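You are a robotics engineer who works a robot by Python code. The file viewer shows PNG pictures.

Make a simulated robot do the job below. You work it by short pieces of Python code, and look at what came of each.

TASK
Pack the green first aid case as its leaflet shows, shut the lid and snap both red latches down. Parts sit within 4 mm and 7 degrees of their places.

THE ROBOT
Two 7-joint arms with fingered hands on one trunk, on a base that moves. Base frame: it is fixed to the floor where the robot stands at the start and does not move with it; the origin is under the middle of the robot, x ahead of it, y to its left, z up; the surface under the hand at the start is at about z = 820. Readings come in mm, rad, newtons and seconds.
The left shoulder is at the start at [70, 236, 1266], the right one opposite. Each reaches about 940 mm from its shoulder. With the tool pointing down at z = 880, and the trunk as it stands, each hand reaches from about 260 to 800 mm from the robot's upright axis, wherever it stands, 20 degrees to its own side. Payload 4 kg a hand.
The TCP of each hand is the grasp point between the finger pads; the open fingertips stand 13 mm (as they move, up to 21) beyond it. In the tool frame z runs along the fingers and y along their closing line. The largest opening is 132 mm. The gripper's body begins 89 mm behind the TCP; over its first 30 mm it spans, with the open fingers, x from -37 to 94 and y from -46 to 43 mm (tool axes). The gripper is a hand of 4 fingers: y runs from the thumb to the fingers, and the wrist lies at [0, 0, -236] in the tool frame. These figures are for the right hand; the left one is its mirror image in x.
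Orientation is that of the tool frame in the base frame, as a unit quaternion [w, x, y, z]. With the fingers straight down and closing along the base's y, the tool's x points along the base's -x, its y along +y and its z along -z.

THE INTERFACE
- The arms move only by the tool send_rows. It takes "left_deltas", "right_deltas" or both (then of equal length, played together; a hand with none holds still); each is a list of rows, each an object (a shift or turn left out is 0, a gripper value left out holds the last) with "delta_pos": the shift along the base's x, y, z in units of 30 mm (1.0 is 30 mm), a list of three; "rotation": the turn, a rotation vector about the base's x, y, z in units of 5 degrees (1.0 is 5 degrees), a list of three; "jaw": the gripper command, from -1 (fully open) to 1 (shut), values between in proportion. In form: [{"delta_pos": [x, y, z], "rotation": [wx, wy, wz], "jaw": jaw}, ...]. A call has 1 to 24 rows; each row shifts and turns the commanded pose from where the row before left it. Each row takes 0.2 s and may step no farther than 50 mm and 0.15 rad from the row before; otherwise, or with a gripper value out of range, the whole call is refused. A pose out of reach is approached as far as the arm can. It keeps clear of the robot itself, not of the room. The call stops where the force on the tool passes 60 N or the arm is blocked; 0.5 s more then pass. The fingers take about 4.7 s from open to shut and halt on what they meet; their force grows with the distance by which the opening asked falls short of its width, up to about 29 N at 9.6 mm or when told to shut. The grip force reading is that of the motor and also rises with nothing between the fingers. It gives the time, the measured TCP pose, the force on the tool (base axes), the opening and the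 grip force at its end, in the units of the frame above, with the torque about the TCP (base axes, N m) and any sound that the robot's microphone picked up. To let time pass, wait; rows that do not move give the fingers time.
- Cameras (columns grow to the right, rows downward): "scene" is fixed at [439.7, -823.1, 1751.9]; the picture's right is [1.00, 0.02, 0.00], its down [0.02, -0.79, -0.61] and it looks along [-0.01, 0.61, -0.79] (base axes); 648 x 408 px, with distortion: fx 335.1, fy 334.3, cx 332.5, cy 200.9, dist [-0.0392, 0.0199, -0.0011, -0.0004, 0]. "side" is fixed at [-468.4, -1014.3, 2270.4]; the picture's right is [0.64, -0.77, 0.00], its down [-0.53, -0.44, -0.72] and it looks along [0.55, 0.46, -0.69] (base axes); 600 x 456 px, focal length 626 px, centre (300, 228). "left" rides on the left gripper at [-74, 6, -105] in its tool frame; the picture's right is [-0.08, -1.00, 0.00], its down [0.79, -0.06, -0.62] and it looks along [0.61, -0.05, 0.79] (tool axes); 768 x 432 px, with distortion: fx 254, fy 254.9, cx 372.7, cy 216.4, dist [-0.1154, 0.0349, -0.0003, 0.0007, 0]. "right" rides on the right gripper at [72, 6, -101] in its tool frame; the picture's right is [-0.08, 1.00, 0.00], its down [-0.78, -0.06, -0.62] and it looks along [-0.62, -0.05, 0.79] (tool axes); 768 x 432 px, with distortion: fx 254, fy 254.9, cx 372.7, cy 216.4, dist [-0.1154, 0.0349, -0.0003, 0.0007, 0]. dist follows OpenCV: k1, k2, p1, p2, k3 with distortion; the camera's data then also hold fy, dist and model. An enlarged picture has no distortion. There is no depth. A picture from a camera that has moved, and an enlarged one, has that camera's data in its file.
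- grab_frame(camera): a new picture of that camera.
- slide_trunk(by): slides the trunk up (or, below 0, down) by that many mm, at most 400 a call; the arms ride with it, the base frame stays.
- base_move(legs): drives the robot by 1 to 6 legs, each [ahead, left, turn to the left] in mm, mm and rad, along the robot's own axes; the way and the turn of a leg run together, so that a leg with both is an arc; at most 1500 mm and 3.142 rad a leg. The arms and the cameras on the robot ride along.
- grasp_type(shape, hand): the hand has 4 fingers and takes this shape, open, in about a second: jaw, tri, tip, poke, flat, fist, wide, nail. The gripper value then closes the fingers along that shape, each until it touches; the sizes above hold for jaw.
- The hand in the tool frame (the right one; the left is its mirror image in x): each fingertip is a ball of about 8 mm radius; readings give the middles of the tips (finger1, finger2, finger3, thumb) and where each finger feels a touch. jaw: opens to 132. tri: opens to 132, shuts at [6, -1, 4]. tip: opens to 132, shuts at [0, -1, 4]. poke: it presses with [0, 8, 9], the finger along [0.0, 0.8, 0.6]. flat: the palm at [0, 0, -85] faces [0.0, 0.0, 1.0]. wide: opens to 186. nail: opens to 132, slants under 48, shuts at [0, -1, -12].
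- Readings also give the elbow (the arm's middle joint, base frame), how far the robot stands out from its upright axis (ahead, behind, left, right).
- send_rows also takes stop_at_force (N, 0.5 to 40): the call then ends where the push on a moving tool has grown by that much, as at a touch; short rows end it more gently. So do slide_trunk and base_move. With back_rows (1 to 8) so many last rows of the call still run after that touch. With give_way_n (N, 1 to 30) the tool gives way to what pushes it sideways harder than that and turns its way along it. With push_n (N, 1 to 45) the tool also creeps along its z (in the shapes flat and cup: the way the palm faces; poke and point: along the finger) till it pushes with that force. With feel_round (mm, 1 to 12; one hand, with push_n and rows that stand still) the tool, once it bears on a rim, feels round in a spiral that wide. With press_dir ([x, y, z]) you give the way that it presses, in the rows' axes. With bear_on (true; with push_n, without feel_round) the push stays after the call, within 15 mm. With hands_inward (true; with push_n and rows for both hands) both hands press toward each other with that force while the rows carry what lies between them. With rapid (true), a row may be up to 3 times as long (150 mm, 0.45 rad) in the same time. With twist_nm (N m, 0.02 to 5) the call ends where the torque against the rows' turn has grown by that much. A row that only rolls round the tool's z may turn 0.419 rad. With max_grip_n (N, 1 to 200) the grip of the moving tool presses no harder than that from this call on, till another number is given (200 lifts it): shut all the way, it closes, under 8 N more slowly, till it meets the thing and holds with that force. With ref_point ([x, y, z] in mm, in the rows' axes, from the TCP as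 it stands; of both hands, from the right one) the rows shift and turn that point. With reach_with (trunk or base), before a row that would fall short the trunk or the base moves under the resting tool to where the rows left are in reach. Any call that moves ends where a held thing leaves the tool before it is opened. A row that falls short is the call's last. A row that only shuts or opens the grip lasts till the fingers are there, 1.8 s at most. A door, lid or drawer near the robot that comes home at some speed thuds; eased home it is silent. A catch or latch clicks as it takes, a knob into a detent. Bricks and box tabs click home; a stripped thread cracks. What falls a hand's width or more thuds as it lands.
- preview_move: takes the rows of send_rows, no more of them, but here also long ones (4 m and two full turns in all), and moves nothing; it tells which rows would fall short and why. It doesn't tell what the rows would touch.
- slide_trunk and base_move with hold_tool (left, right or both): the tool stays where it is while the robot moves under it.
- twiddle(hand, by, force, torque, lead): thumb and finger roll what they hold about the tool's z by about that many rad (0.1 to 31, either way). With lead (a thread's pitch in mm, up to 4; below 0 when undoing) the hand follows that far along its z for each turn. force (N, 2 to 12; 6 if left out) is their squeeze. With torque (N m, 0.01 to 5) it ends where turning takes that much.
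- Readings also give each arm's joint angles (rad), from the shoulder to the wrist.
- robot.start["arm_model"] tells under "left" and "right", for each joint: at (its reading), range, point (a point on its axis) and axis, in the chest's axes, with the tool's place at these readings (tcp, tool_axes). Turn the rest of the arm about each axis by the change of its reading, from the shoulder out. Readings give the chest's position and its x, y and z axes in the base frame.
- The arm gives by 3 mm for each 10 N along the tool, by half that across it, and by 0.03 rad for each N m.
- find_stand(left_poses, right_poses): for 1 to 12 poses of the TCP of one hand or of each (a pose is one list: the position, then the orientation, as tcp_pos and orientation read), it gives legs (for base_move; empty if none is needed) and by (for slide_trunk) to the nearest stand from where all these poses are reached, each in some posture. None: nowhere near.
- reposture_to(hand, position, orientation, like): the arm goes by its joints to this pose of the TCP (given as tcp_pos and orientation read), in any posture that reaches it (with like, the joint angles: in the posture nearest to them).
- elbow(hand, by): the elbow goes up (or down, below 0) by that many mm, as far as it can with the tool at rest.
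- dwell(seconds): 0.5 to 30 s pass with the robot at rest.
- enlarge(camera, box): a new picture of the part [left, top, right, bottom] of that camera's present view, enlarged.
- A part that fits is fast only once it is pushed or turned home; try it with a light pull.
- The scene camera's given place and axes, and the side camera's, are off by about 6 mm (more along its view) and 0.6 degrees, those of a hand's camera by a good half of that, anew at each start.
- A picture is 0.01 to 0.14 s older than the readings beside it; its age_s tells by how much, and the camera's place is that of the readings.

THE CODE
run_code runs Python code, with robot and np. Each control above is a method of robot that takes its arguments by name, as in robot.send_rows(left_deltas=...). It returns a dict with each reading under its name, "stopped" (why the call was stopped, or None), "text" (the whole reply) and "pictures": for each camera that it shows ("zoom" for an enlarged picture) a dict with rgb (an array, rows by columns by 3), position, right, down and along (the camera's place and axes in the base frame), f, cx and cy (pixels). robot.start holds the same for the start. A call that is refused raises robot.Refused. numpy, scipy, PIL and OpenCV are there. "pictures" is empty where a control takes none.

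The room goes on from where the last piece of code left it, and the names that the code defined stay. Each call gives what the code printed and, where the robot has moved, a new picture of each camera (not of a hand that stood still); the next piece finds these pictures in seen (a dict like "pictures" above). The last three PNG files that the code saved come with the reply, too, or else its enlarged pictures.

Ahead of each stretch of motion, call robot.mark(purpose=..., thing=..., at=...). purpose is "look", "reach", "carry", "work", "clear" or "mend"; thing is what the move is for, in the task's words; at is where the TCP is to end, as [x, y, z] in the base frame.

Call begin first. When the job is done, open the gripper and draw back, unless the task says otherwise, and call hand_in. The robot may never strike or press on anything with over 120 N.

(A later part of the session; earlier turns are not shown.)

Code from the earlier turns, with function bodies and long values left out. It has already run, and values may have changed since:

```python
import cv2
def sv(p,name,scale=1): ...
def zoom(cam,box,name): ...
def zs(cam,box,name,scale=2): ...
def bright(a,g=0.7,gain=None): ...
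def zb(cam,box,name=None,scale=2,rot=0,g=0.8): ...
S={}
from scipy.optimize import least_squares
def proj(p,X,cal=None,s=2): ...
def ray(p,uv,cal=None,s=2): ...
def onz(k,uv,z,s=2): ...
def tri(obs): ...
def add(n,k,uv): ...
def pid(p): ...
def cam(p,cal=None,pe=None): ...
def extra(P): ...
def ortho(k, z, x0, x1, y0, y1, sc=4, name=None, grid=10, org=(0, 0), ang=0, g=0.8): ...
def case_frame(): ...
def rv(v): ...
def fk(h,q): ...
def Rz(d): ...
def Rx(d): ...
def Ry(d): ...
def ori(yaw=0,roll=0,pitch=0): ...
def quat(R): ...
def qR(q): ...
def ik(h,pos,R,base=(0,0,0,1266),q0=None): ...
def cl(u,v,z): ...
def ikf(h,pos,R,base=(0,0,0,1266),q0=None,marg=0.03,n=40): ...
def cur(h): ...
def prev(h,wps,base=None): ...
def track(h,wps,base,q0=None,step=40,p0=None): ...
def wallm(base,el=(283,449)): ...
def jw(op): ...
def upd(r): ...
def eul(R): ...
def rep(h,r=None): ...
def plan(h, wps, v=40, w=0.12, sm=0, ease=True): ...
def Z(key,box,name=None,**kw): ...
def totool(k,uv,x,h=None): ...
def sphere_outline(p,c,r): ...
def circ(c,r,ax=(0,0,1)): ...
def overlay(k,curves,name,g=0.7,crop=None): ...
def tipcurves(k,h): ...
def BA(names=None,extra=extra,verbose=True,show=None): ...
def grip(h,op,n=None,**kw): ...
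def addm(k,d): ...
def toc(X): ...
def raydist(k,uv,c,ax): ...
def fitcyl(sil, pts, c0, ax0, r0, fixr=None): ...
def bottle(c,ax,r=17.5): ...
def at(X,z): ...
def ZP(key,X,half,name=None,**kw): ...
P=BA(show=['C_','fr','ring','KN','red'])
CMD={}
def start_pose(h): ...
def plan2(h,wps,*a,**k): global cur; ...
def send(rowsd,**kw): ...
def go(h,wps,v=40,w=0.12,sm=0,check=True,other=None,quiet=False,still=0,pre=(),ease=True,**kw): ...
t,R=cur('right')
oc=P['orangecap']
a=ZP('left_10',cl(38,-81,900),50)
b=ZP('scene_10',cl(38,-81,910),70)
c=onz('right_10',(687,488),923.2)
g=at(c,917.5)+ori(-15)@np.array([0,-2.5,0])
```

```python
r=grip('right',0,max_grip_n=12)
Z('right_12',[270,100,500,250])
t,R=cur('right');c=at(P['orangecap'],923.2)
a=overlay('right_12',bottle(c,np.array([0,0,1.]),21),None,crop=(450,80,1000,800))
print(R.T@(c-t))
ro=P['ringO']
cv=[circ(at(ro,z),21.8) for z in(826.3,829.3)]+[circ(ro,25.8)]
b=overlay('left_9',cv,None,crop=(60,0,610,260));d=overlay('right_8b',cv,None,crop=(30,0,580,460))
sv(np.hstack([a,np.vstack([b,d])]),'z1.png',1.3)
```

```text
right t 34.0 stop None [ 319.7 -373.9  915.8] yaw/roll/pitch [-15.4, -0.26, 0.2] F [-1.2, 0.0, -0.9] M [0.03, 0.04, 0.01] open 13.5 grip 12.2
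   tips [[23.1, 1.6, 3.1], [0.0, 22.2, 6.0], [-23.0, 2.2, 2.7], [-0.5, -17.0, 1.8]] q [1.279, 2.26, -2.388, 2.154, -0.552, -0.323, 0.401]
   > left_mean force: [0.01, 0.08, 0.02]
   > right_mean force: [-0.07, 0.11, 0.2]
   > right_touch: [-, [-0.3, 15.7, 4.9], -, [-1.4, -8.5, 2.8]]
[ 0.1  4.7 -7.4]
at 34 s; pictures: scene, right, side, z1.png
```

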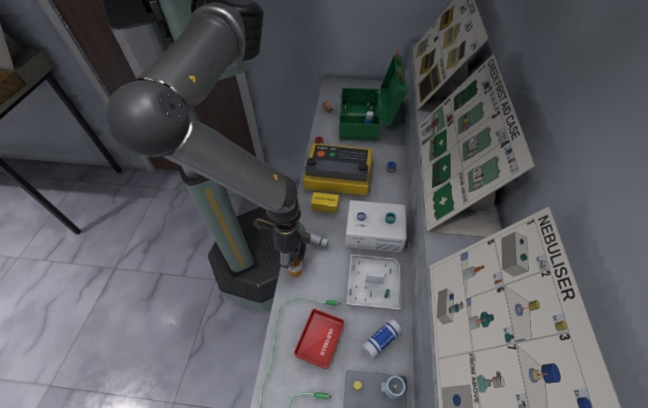

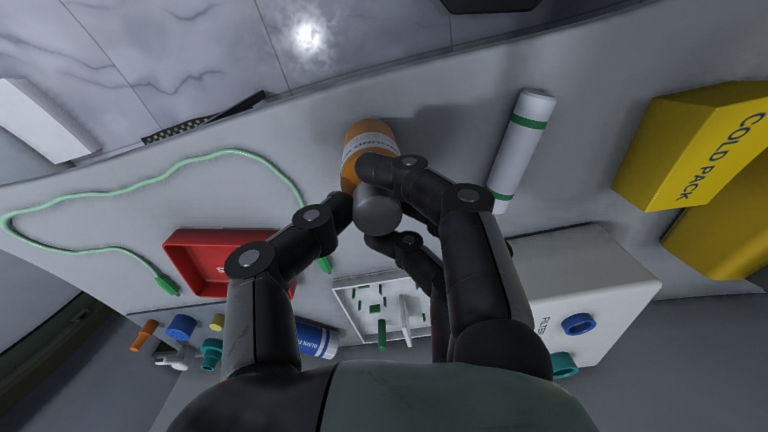

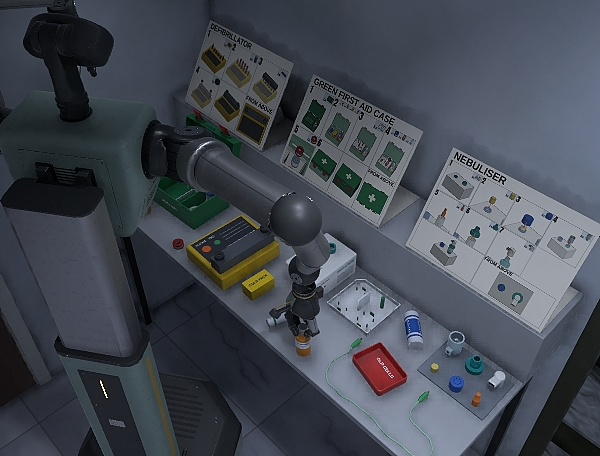

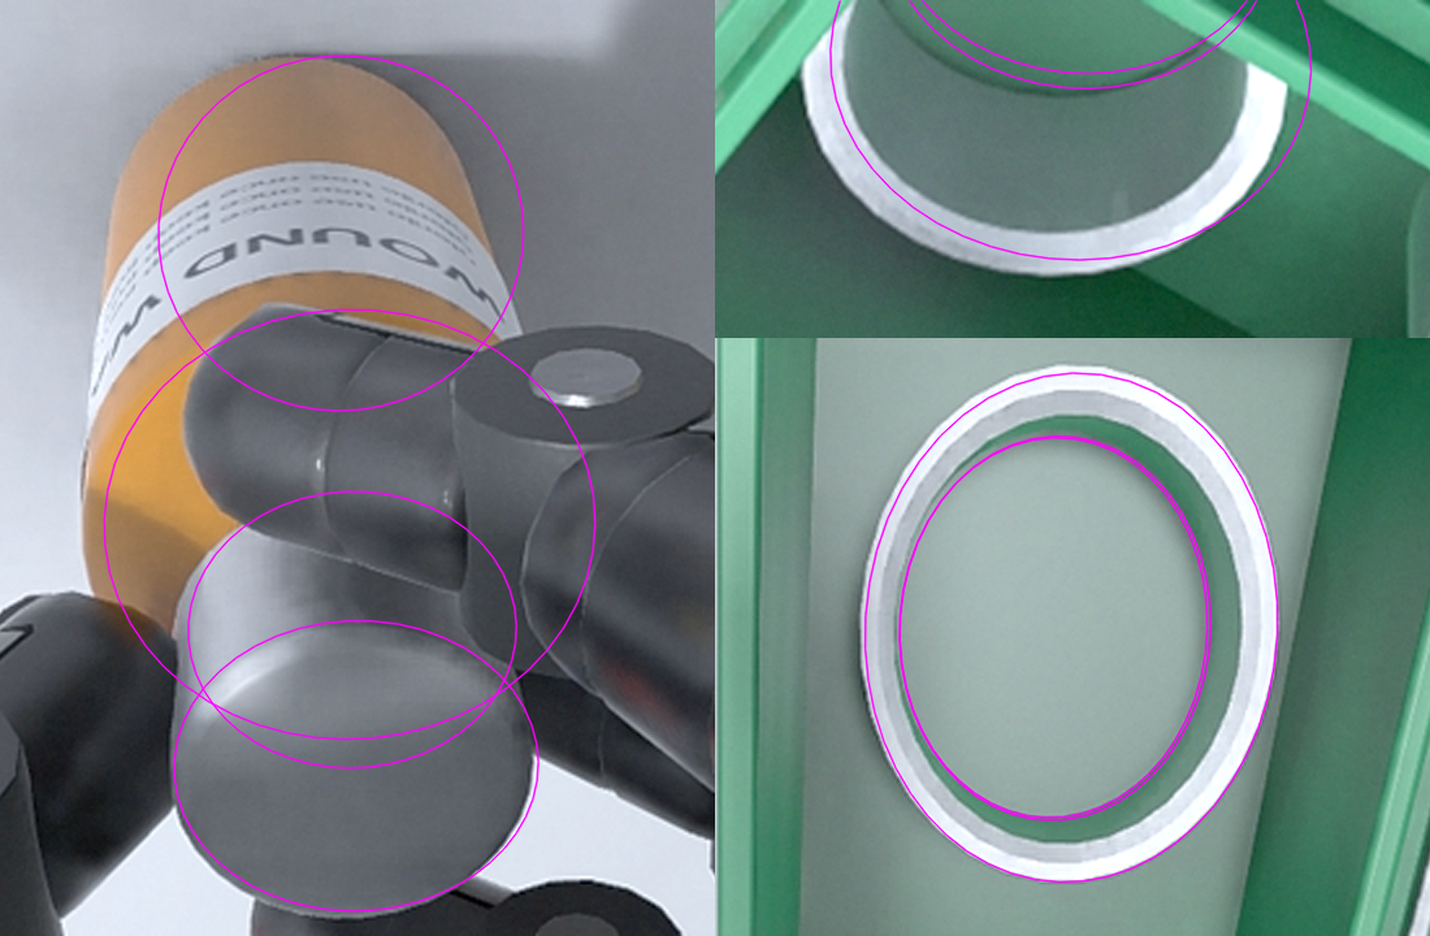

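```python
def shift_case(key='scene_chk'):
    p=Z(key,[315,50,420,145]);out=[]
    A=cv2.cvtColor(S['scene_case2']['rgb'],cv2.COLOR_RGB2GRAY).astype(np.float32);B=cv2.cvtColor(p['rgb'],cv2.COLOR_RGB2GRAY).astype(np.float32)
    for u,v in [(402,776),(738,786),(426,328),(838,656)]:
        u//=2;v//=2
        T=cv2.resize(A[v-12:v+12,u-12:u+12],None,fx=4,fy=4,interpolation=cv2.INTER_CUBIC);I=cv2.resize(B[v-20:min(v+20,408),u-20:u+20],None,fx=4,fy=4,interpolation=cv2.INTER_CUBIC)
        m=cv2.matchTemplate(I,T,cv2.TM_CCOEFF_NORMED);_,s,_,l=cv2.minMaxLoc(m)
        out.append((np.round((np.array(l)/4-8)*1380/p['f'],1).tolist(),round(s,2)))
    return out
print(shift_case())
foot=np.array([0.1,0.1,94.]);Rb=ori(0,2.6)
tb=at(P['ringO'],866)-Rb@foot
t,R=cur('right')
robot.mark(purpose='carry',thing='orange wound wash bottle',at=at(tb,923).tolist())
r=go('right',[(t+[3,0,45],None),([385,-310,1045],ori(-12,1)),([480,-140,1055],ori(-5,2)),(at(tb,1040)+[0,-60,0],Rb),(at(tb,1025),Rb),(tb,Rb)],v=42,sm=12,still=1)
Z('right_13',[270,60,500,210]);ZP('left_13',cl(-20,-60,880),70)
t,R=cur('right');print(t+R@foot-P['ringO'])
cv=[circ(P['ringB'],22.3),circ(P['ringO'],26),circ(t+R@foot,21),[P[n] for n in['frFL','frFR','frBR','frBL','frFL']],[P[n] for n in['C_FL','C_FR','C_BR','C_BL','C_FL']]]
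overlay('right_13',cv,'z1.png');overlay('left_13',cv,'z2.png');
```

```text
[([0.2, 0.2], 0.97), ([0.5, 0.2], 0.98), ([0.0, 0.0], 1.0), ([0.0, 0.0], 0.99)]
22 rows; target [496.4 242.4 959.9] cmd [496.6 243.1 960.3]
right t 40.5 stop None [497.1 240.4 960.8] yaw/roll/pitch [-0.11, 2.64, -0.11] F [-0.1, 0.0, -0.6] M [0.0, 0.03, 0.01] open 9.9 grip 12.0
   tips [[23.2, 0.2, 2.8], [-0.4, 19.7, 6.5], [-23.2, 0.5, 3.0], [-0.8, -17.7, 2.5]] q [1.489, 0.323, -1.965, 1.688, -1.112, -0.143, 1.854]
   > right_touch: [-, [-0.2, 15.7, 6.3], -, [0.5, -11.7, 4.1]]
[ 0.9 -1.9 10.5]
at 40 s; pictures: scene, right, side, z1.png, z2.png
```

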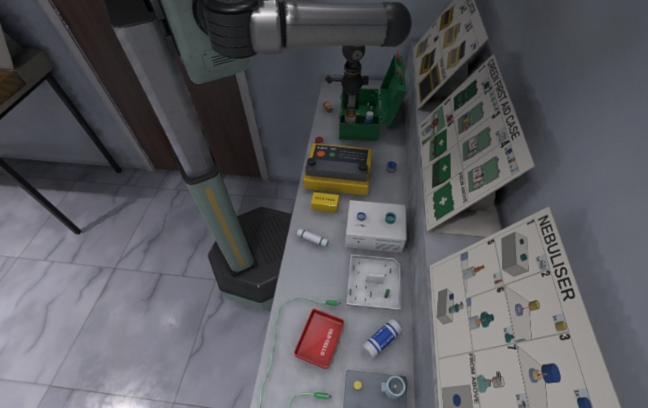

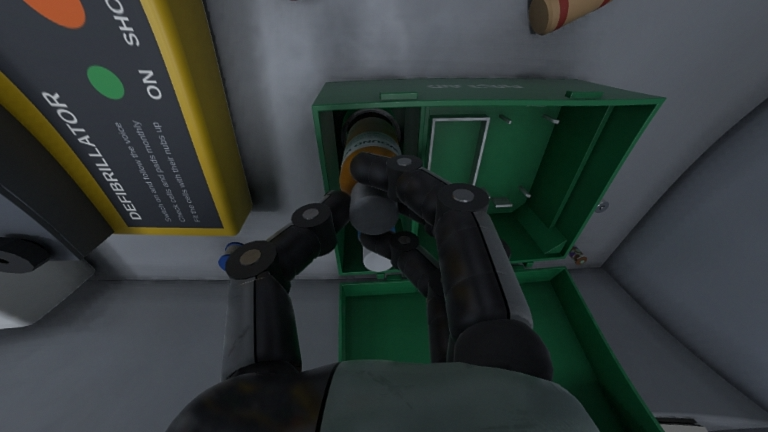

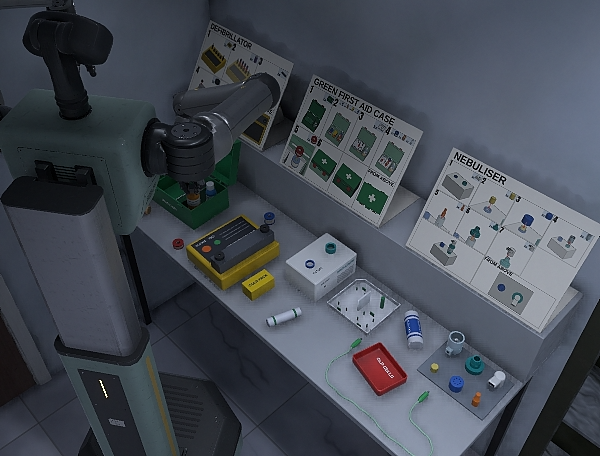

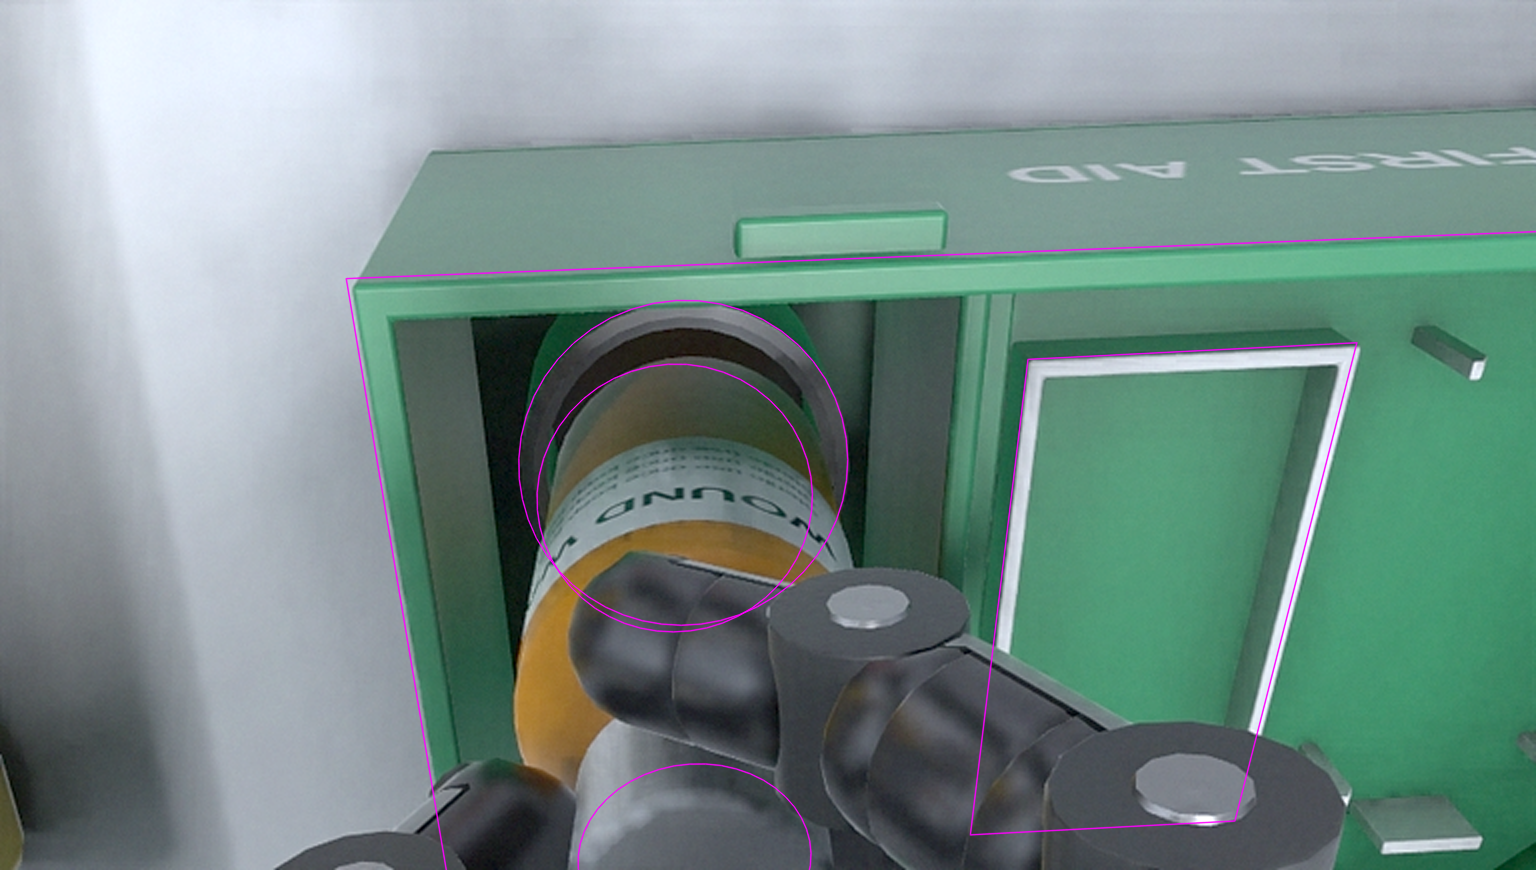

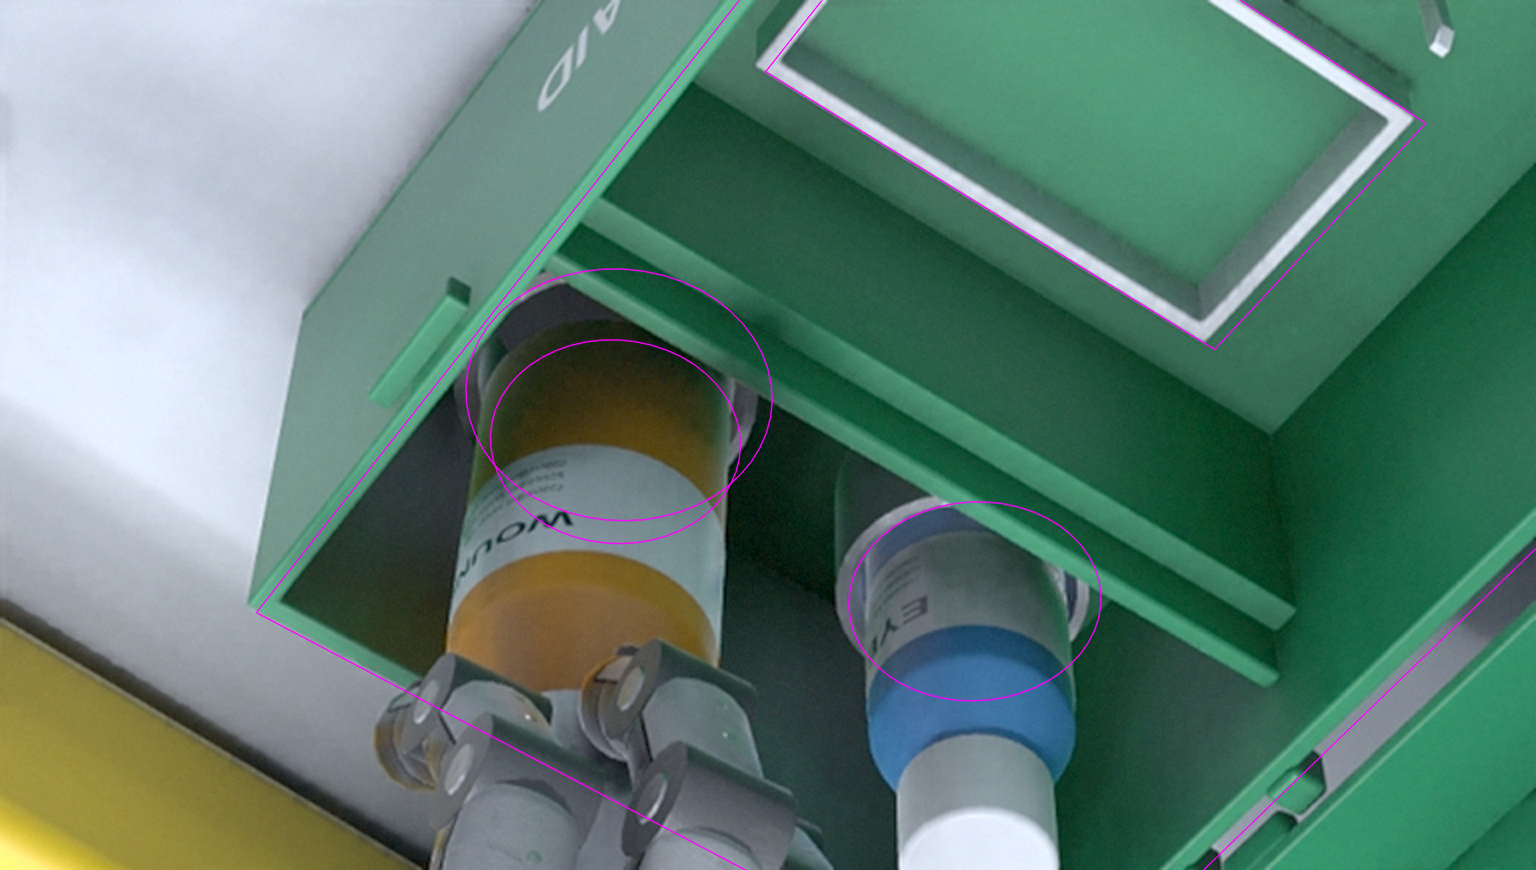

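```python
foot=np.array([1.0,2.3,94.]);Rb=ori(0,1.3)
tb=at(P['ringO'],827.3)-Rb@foot
r=go('right',[(at(tb,952),Rb),(tb,Rb)],v=6,stop_at_force=4)
Z('right_14',[270,60,500,210],'z1.png',g=0.6);
```

```text
8 rows; target [497.3 242.3 921.2] cmd None
right t 43.1 stop stopped in row 8 (right hand): the force on the tool changed by as much as was asked; the commanded pose now lies on the row's line, as far along as the tool got [497.9 239.7 923.5] yaw/roll/pitch [-0.11, 1.49, 0.0] F [-1.0, 0.6, 1.3] M [0.03, 0.03, 0.03] open 9.8 grip 12.0
   tips [[23.2, 0.2, 2.8], [0.0, 19.6, 5.4], [-23.2, 0.5, 3.0], [0.8, -17.7, 3.9]] q [1.424, 0.284, -1.993, 1.59, -1.082, -0.159, 1.805]
   > right_touch: [-, [-0.5, 14.9, 6.1], -, [-0.8, -11.8, 3.4]]
   > stopped in row 8 (right hand): the force on the tool changed by as much as was asked; the commanded pose now lies on the row's line, as far along as the tool got
at 43 s; pictures: scene, right, side, z1.png
```

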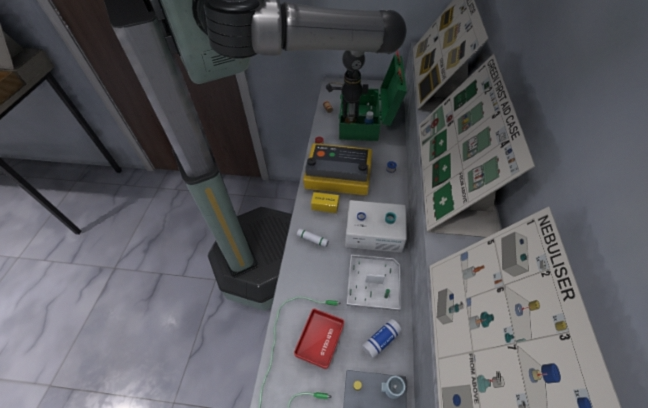

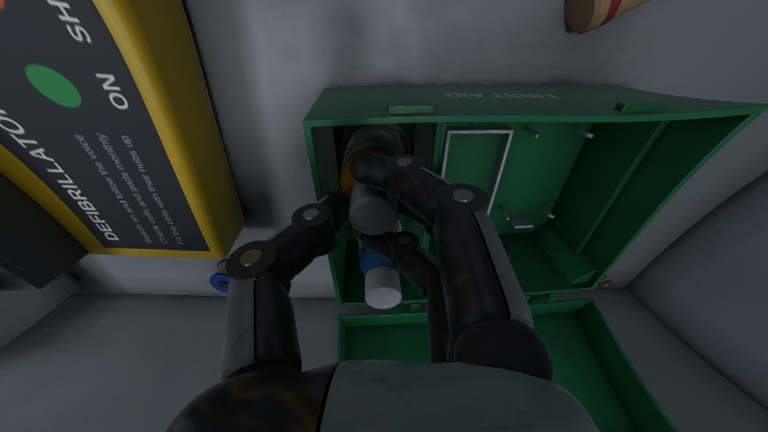

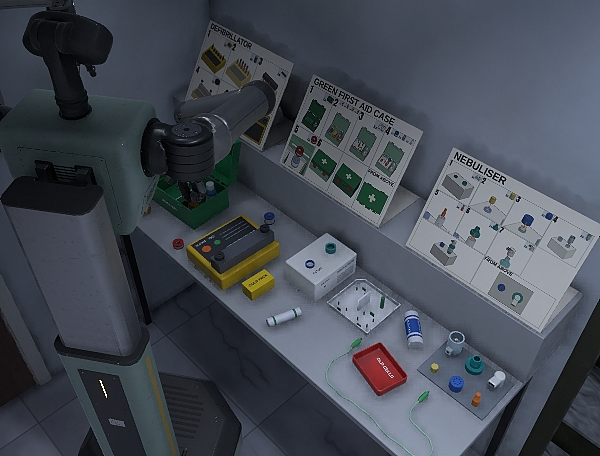

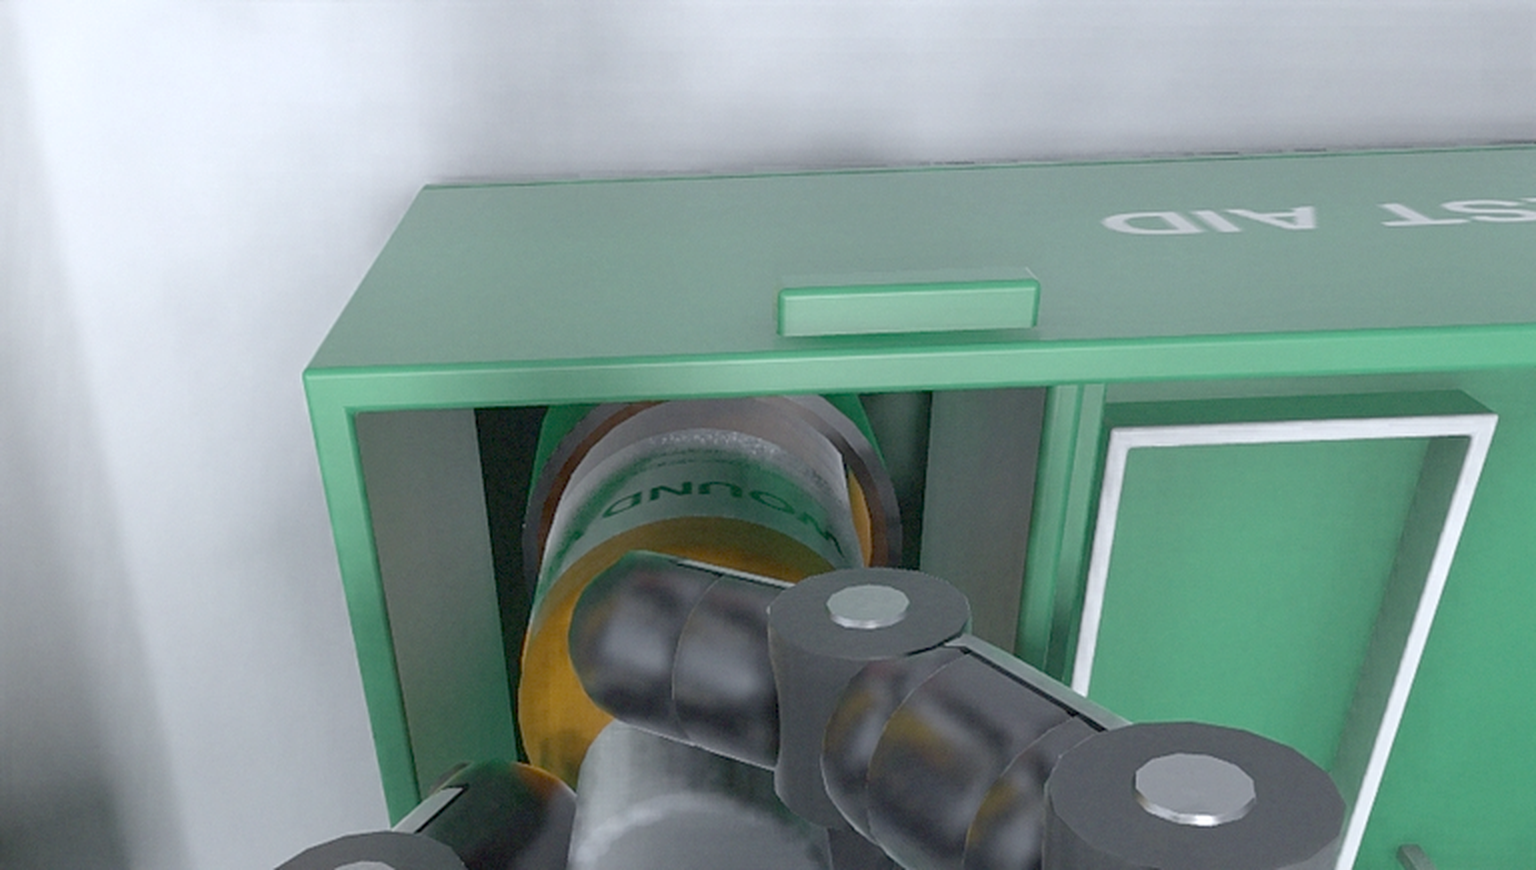

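```python
TZ=822.3
def fitroll(sil,c0,yaw0,r0):
    def un(x): return np.array([c0[0],c0[1],0])+np.array([-np.sin(x[1]),np.cos(x[1]),0])*x[0]+[0,0,x[3]],np.array([np.cos(x[1]),np.sin(x[1]),0]),x[2]
    def res(x):
        c,ax,r=un(x);return [raydist(k,uv,c,ax)-r for k,uv in sil]+[x[3]-r-TZ]
    o=least_squares(res,[0,np.radians(yaw0),r0,TZ+r0]);print(np.round(o.fun,1).tolist());return un(o.x)
def axial(k,uv,c,ax):
    o,d=ray(S[k],uv);return np.linalg.lstsq(np.array([ax,-d]).T,o-c,rcond=None)[0][0]
# the outer edges of the two narrow blue bands, where they meet the outline
sil=[('right_tray',(325,390)),('right_tray',(188,522)),('right_tray',(637,572)),('right_tray',(520,702)),('scene_tray',(607,641)),('scene_tray',(670,743)),('scene_tray',(729,529)),('scene_tray',(803,614))]
c,ax,rr=fitroll(sil,(564,-573),38,20.5);s=[axial(k,uv,c,ax) for k,uv in sil];print(np.round(s,1),rr)
FC=c+ax*np.mean(s);FY=np.degrees(np.arctan2(ax[1],ax[0]));print(FC,FY,axial('right_tray',(108,462),FC,ax),axial('right_tray',(588,738),FC,ax))
t,R=cur('right')
robot.mark(purpose='clear',thing='orange wound wash bottle',at=(t+[0,0,50]).tolist())
r=send({'right':[{'jaw':jw(46)}]})
robot.mark(purpose='reach',thing='burn film roll',at=at(FC,849).tolist())
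r=go('right',[(t+[0,0,30],ori(0)),(t+[0,0,58],ori(0),62),([530,-150,985],ori(20)),(at(FC,960)+[-5,60,0],ori(FY)),(at(FC,930),ori(FY)),(at(FC,892),ori(FY))],v=44,sm=12)
Z('right_15',[220,60,540,260],'z1.png',g=0.6);
a=ZP('left_15',cl(0,-81,900),70);b=ZP('scene_15',cl(0,-81,910),90);
sv(np.hstack([bright(a['rgb'])[:408,144:624],bright(b['rgb'])[:408,124:524]]),'z2.png',2)
```

```text
[0.4, -0.2, 0.6, 0.1, -0.1, 0.3, -0.3, 0.0, -0.9]
[-38.  -38.4  35.3  35.3 -29.6 -35.5  36.8  37.1] 20.6010171411358
[ 563.6 -572.   842. ] 40.227498055516456 -57.19865099510648 51.37385130259764
22 rows; target [ 563.6 -572.   892. ] cmd [ 563.8 -571.8  892. ]
right t 50.0 stop None [ 563.4 -576.3  894. ] yaw/roll/pitch [40.35, 0.0, 0.0] F [0.2, 0.6, 0.2] M [-0.01, 0.02, -0.02] open 61.7 grip 0.1
   tips [[23.1, 39.0, 5.1], [0.1, 39.4, 5.3], [-23.4, 39.0, 5.0], [-0.4, -40.7, 3.9]] q [1.396, 1.6, -2.576, 1.012, -0.454, 0.517, -0.463]
at 50 s; pictures: scene, right, side, z1.png, z2.png
```

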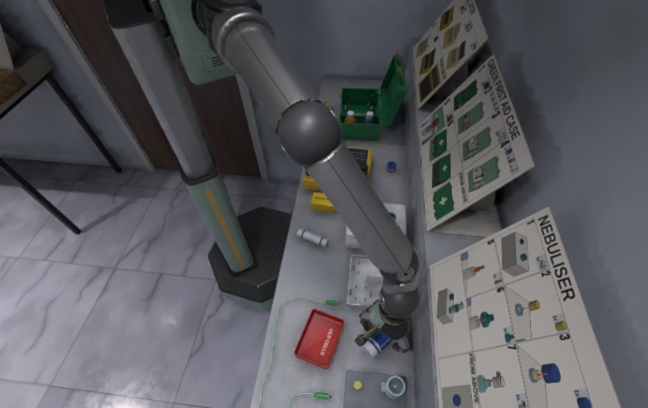

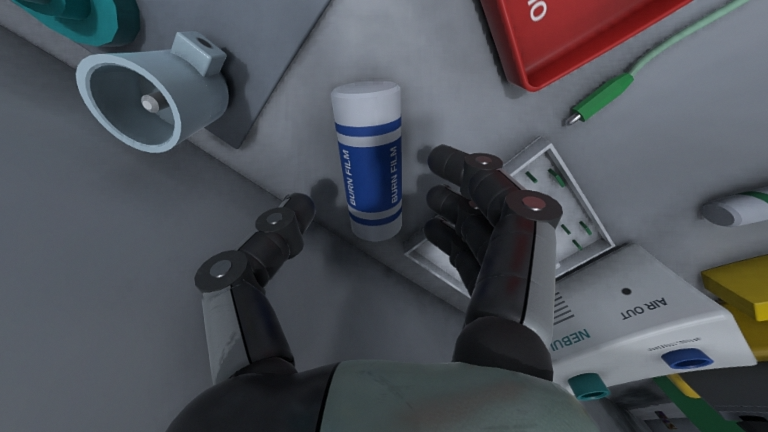

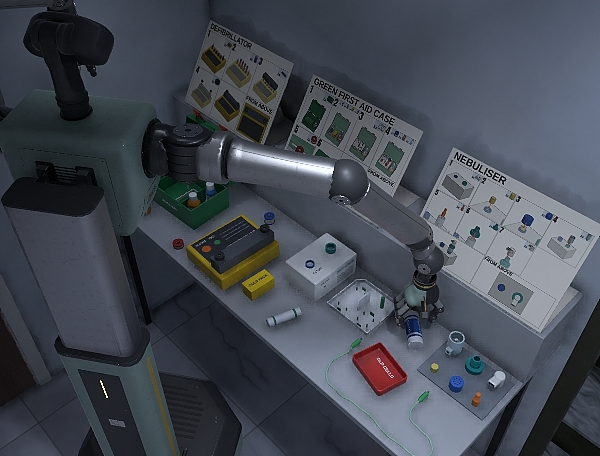

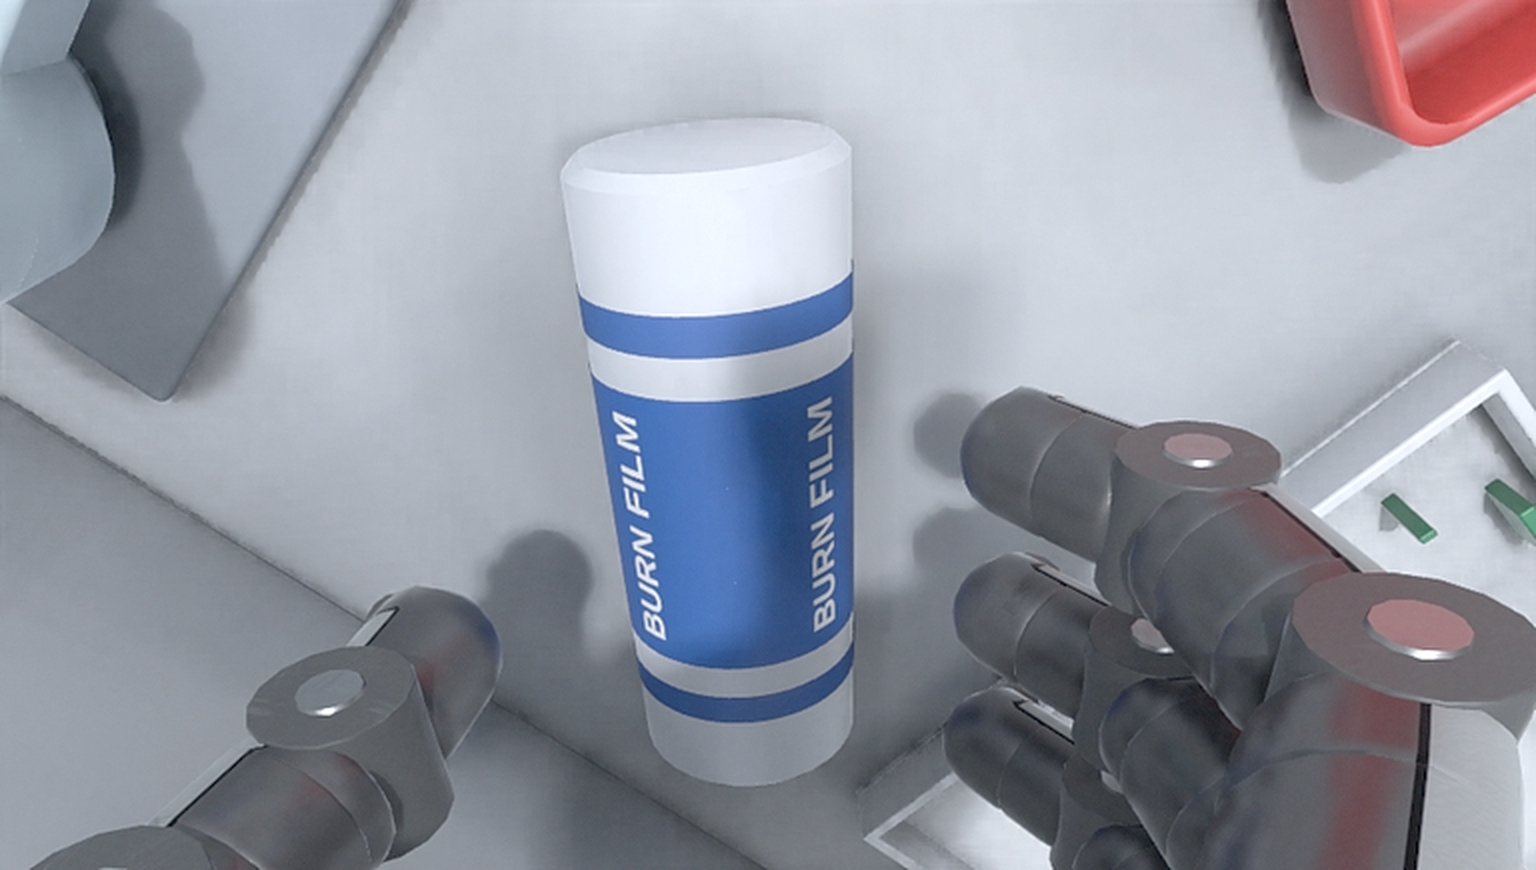

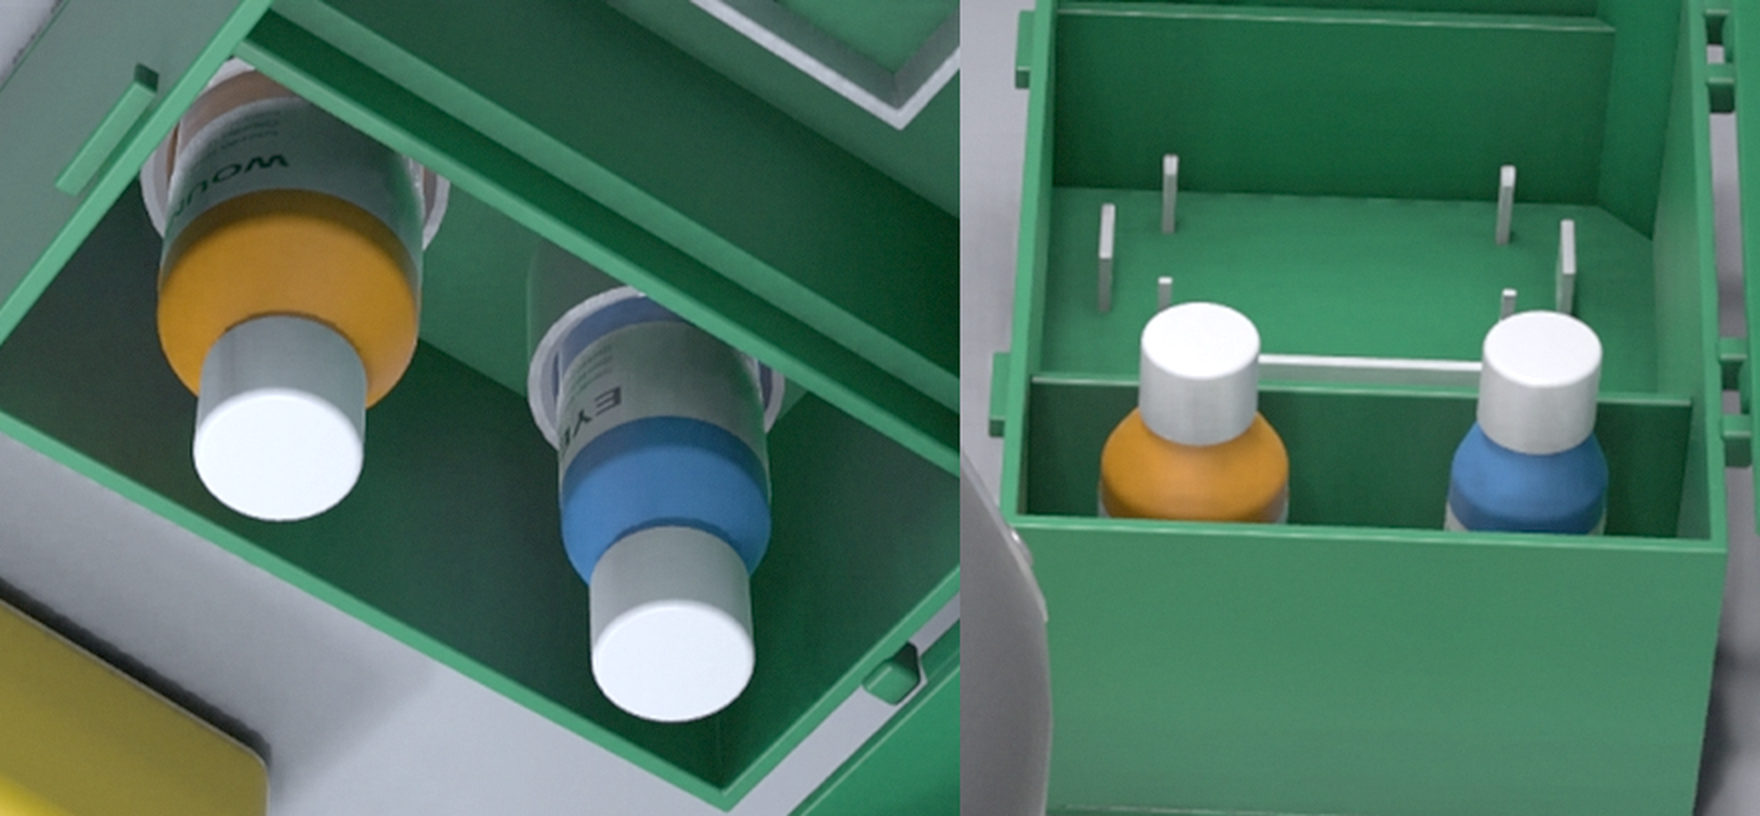

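```python
sil=[('right_15',uv) for uv in[(578,290),(853,266),(642,682),(854,660)]]
c,ax,rr=fitroll(sil,FC,FY,20.5);s=[axial(k,uv,c,ax) for k,uv in sil];print(np.round(s,1),rr)
top=[onz('right_15',uv,c[2]+rr) for uv in[(700,316),(742,722)]];s2=[(x-c)@ax for x in top];print(s2)
FC=c+ax*np.mean(s2);FY=np.degrees(np.arctan2(ax[1],ax[0]));print(FC,FY)
t,R=cur('right');e=t-CMD['right']
g=at(FC,848.7)+ori(FY)@np.array([0,1.0,0])
r=go('right',[(g-0.4*e,ori(FY),58)],v=14)
Z('right_16',[220,60,540,260],'z1.png',g=0.6);
t,R=cur('right');print(R.T@(FC-t))
```

```text
[0.0, 0.0, -0.0, -0.0, 0.0]
[-36.8 -36.8  37.5  36.4] 20.80656333451188
[np.float64(-37.13421465160539), np.float64(34.60988972639288)]
[ 564.3 -574.7  843.1] 40.1416235784576
5 rows; target [ 563.8 -572.1  847.9] cmd [ 563.9 -571.   847.4]
right t 51.5 stop None [ 563.3 -574.4  845. ] yaw/roll/pitch [40.35, 0.0, 0.0] F [1.2, 0.3, 0.1] M [0.01, -0.05, -0.01] open 57.8 grip 0.1
   tips [[23.1, 37.5, 5.0], [-0.7, 37.7, 5.0], [-23.0, 37.4, 4.8], [-0.1, -36.9, 3.8]] q [0.887, 1.417, -2.438, 0.887, -0.03, 0.585, -0.098]
[-0.5 -0.9  1.9]
at 51 s; pictures: scene, right, side, z1.png
```

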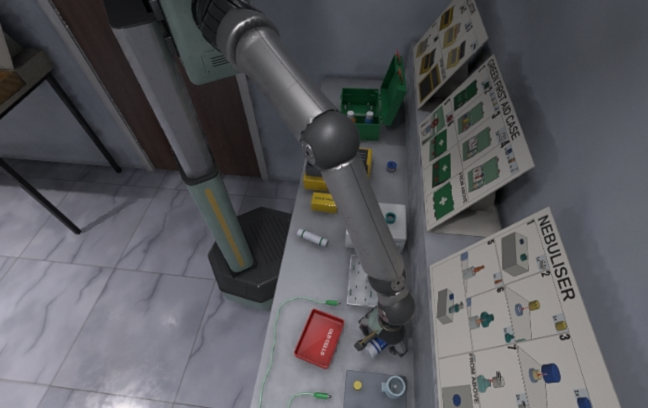

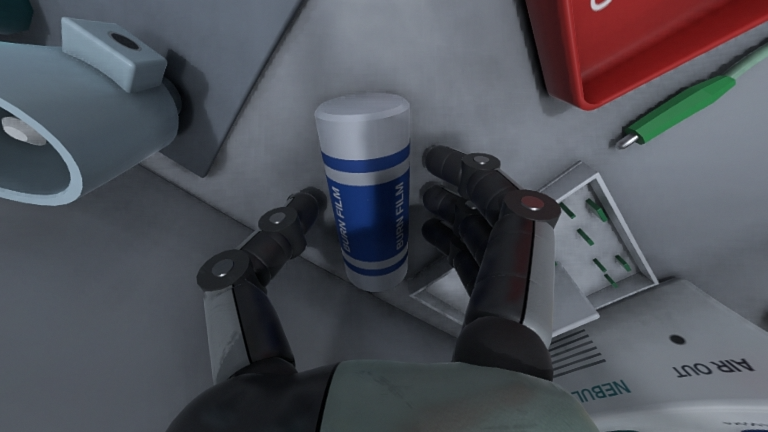

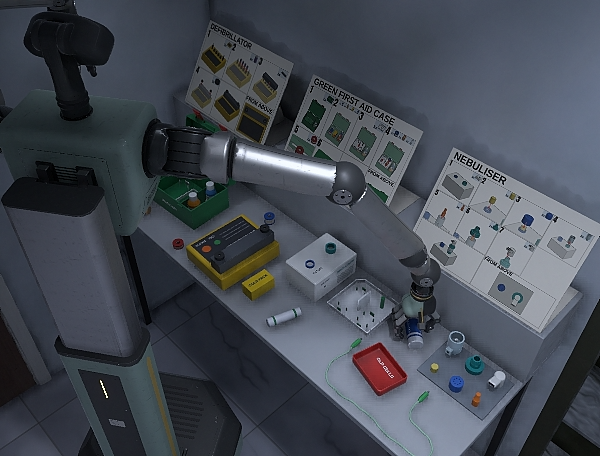

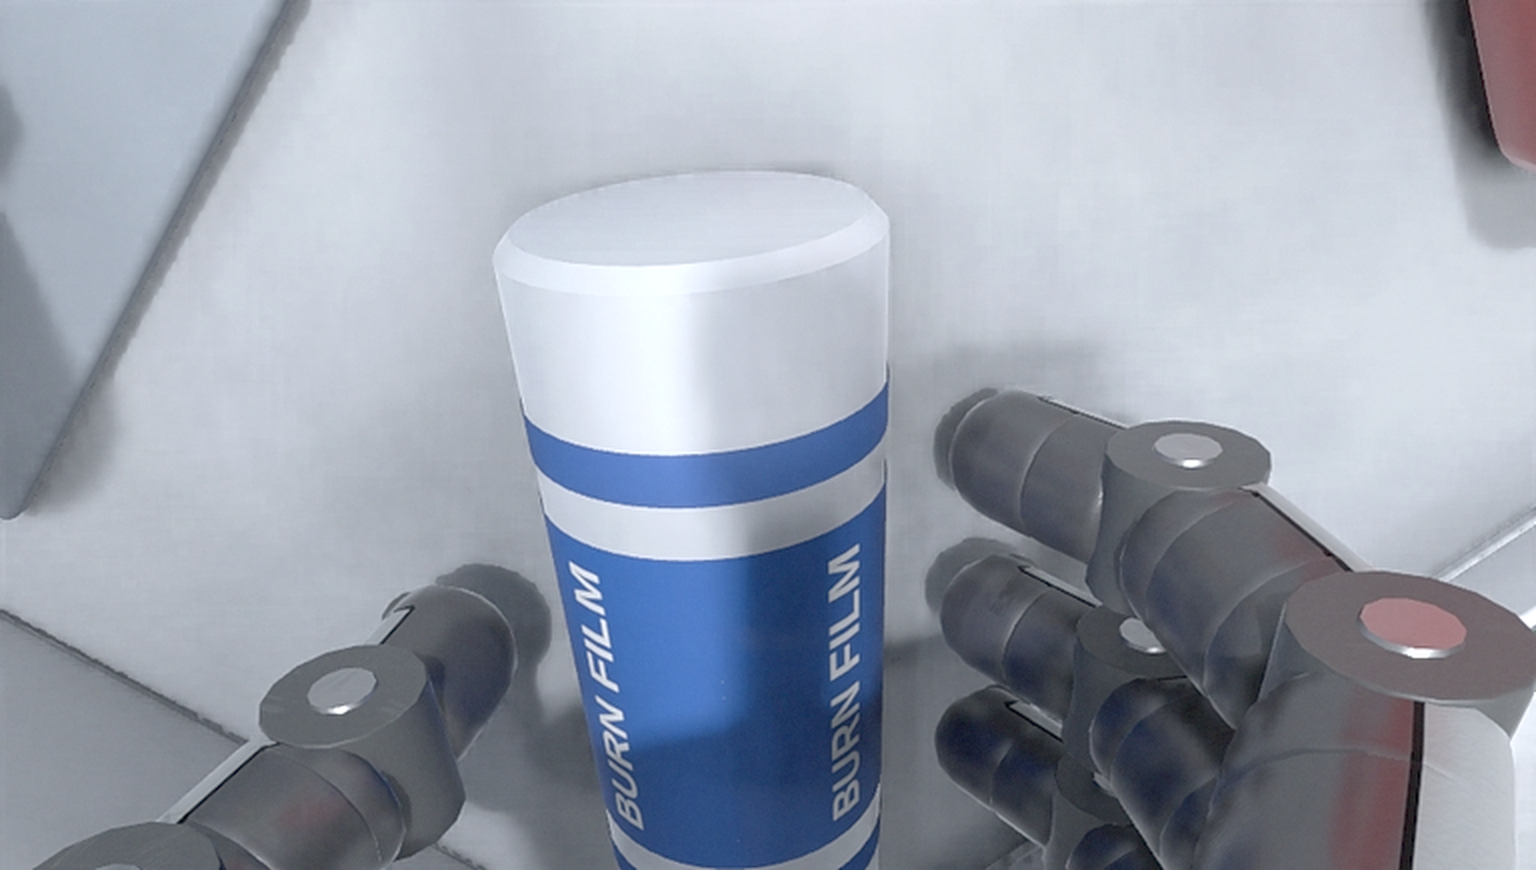

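```python
r=send({'right':[{'delta_pos':[0,0,2.7/30],'jaw':jw(30)},{'jaw':jw(20)}]},max_grip_n=12);rep('right')
Z('right_17',[200,70,580,310],'z1.png',g=0.6);
```

```text
right t 53.6 stop None [ 562.  -573.5  850.2] yaw/roll/pitch [40.35, 0.0, 0.0] F [0.2, -0.4, 0.3] M [0.0, 0.02, -0.04] open 37.8 grip 12.6
   tips [[22.5, 27.7, 5.4], [0.7, 26.2, 4.6], [-23.4, 26.6, 5.7], [-0.5, -28.0, 3.7]] q [0.925, 1.436, -2.443, 0.916, -0.066, 0.569, -0.131]
   > right_touch: [[22.4, 20.4, 5.5], [0.3, 20.9, 4.8], [-22.5, 21.0, 5.3], [0.2, -20.8, 3.1]]
at 54 s; pictures: scene, right, side, z1.png
```

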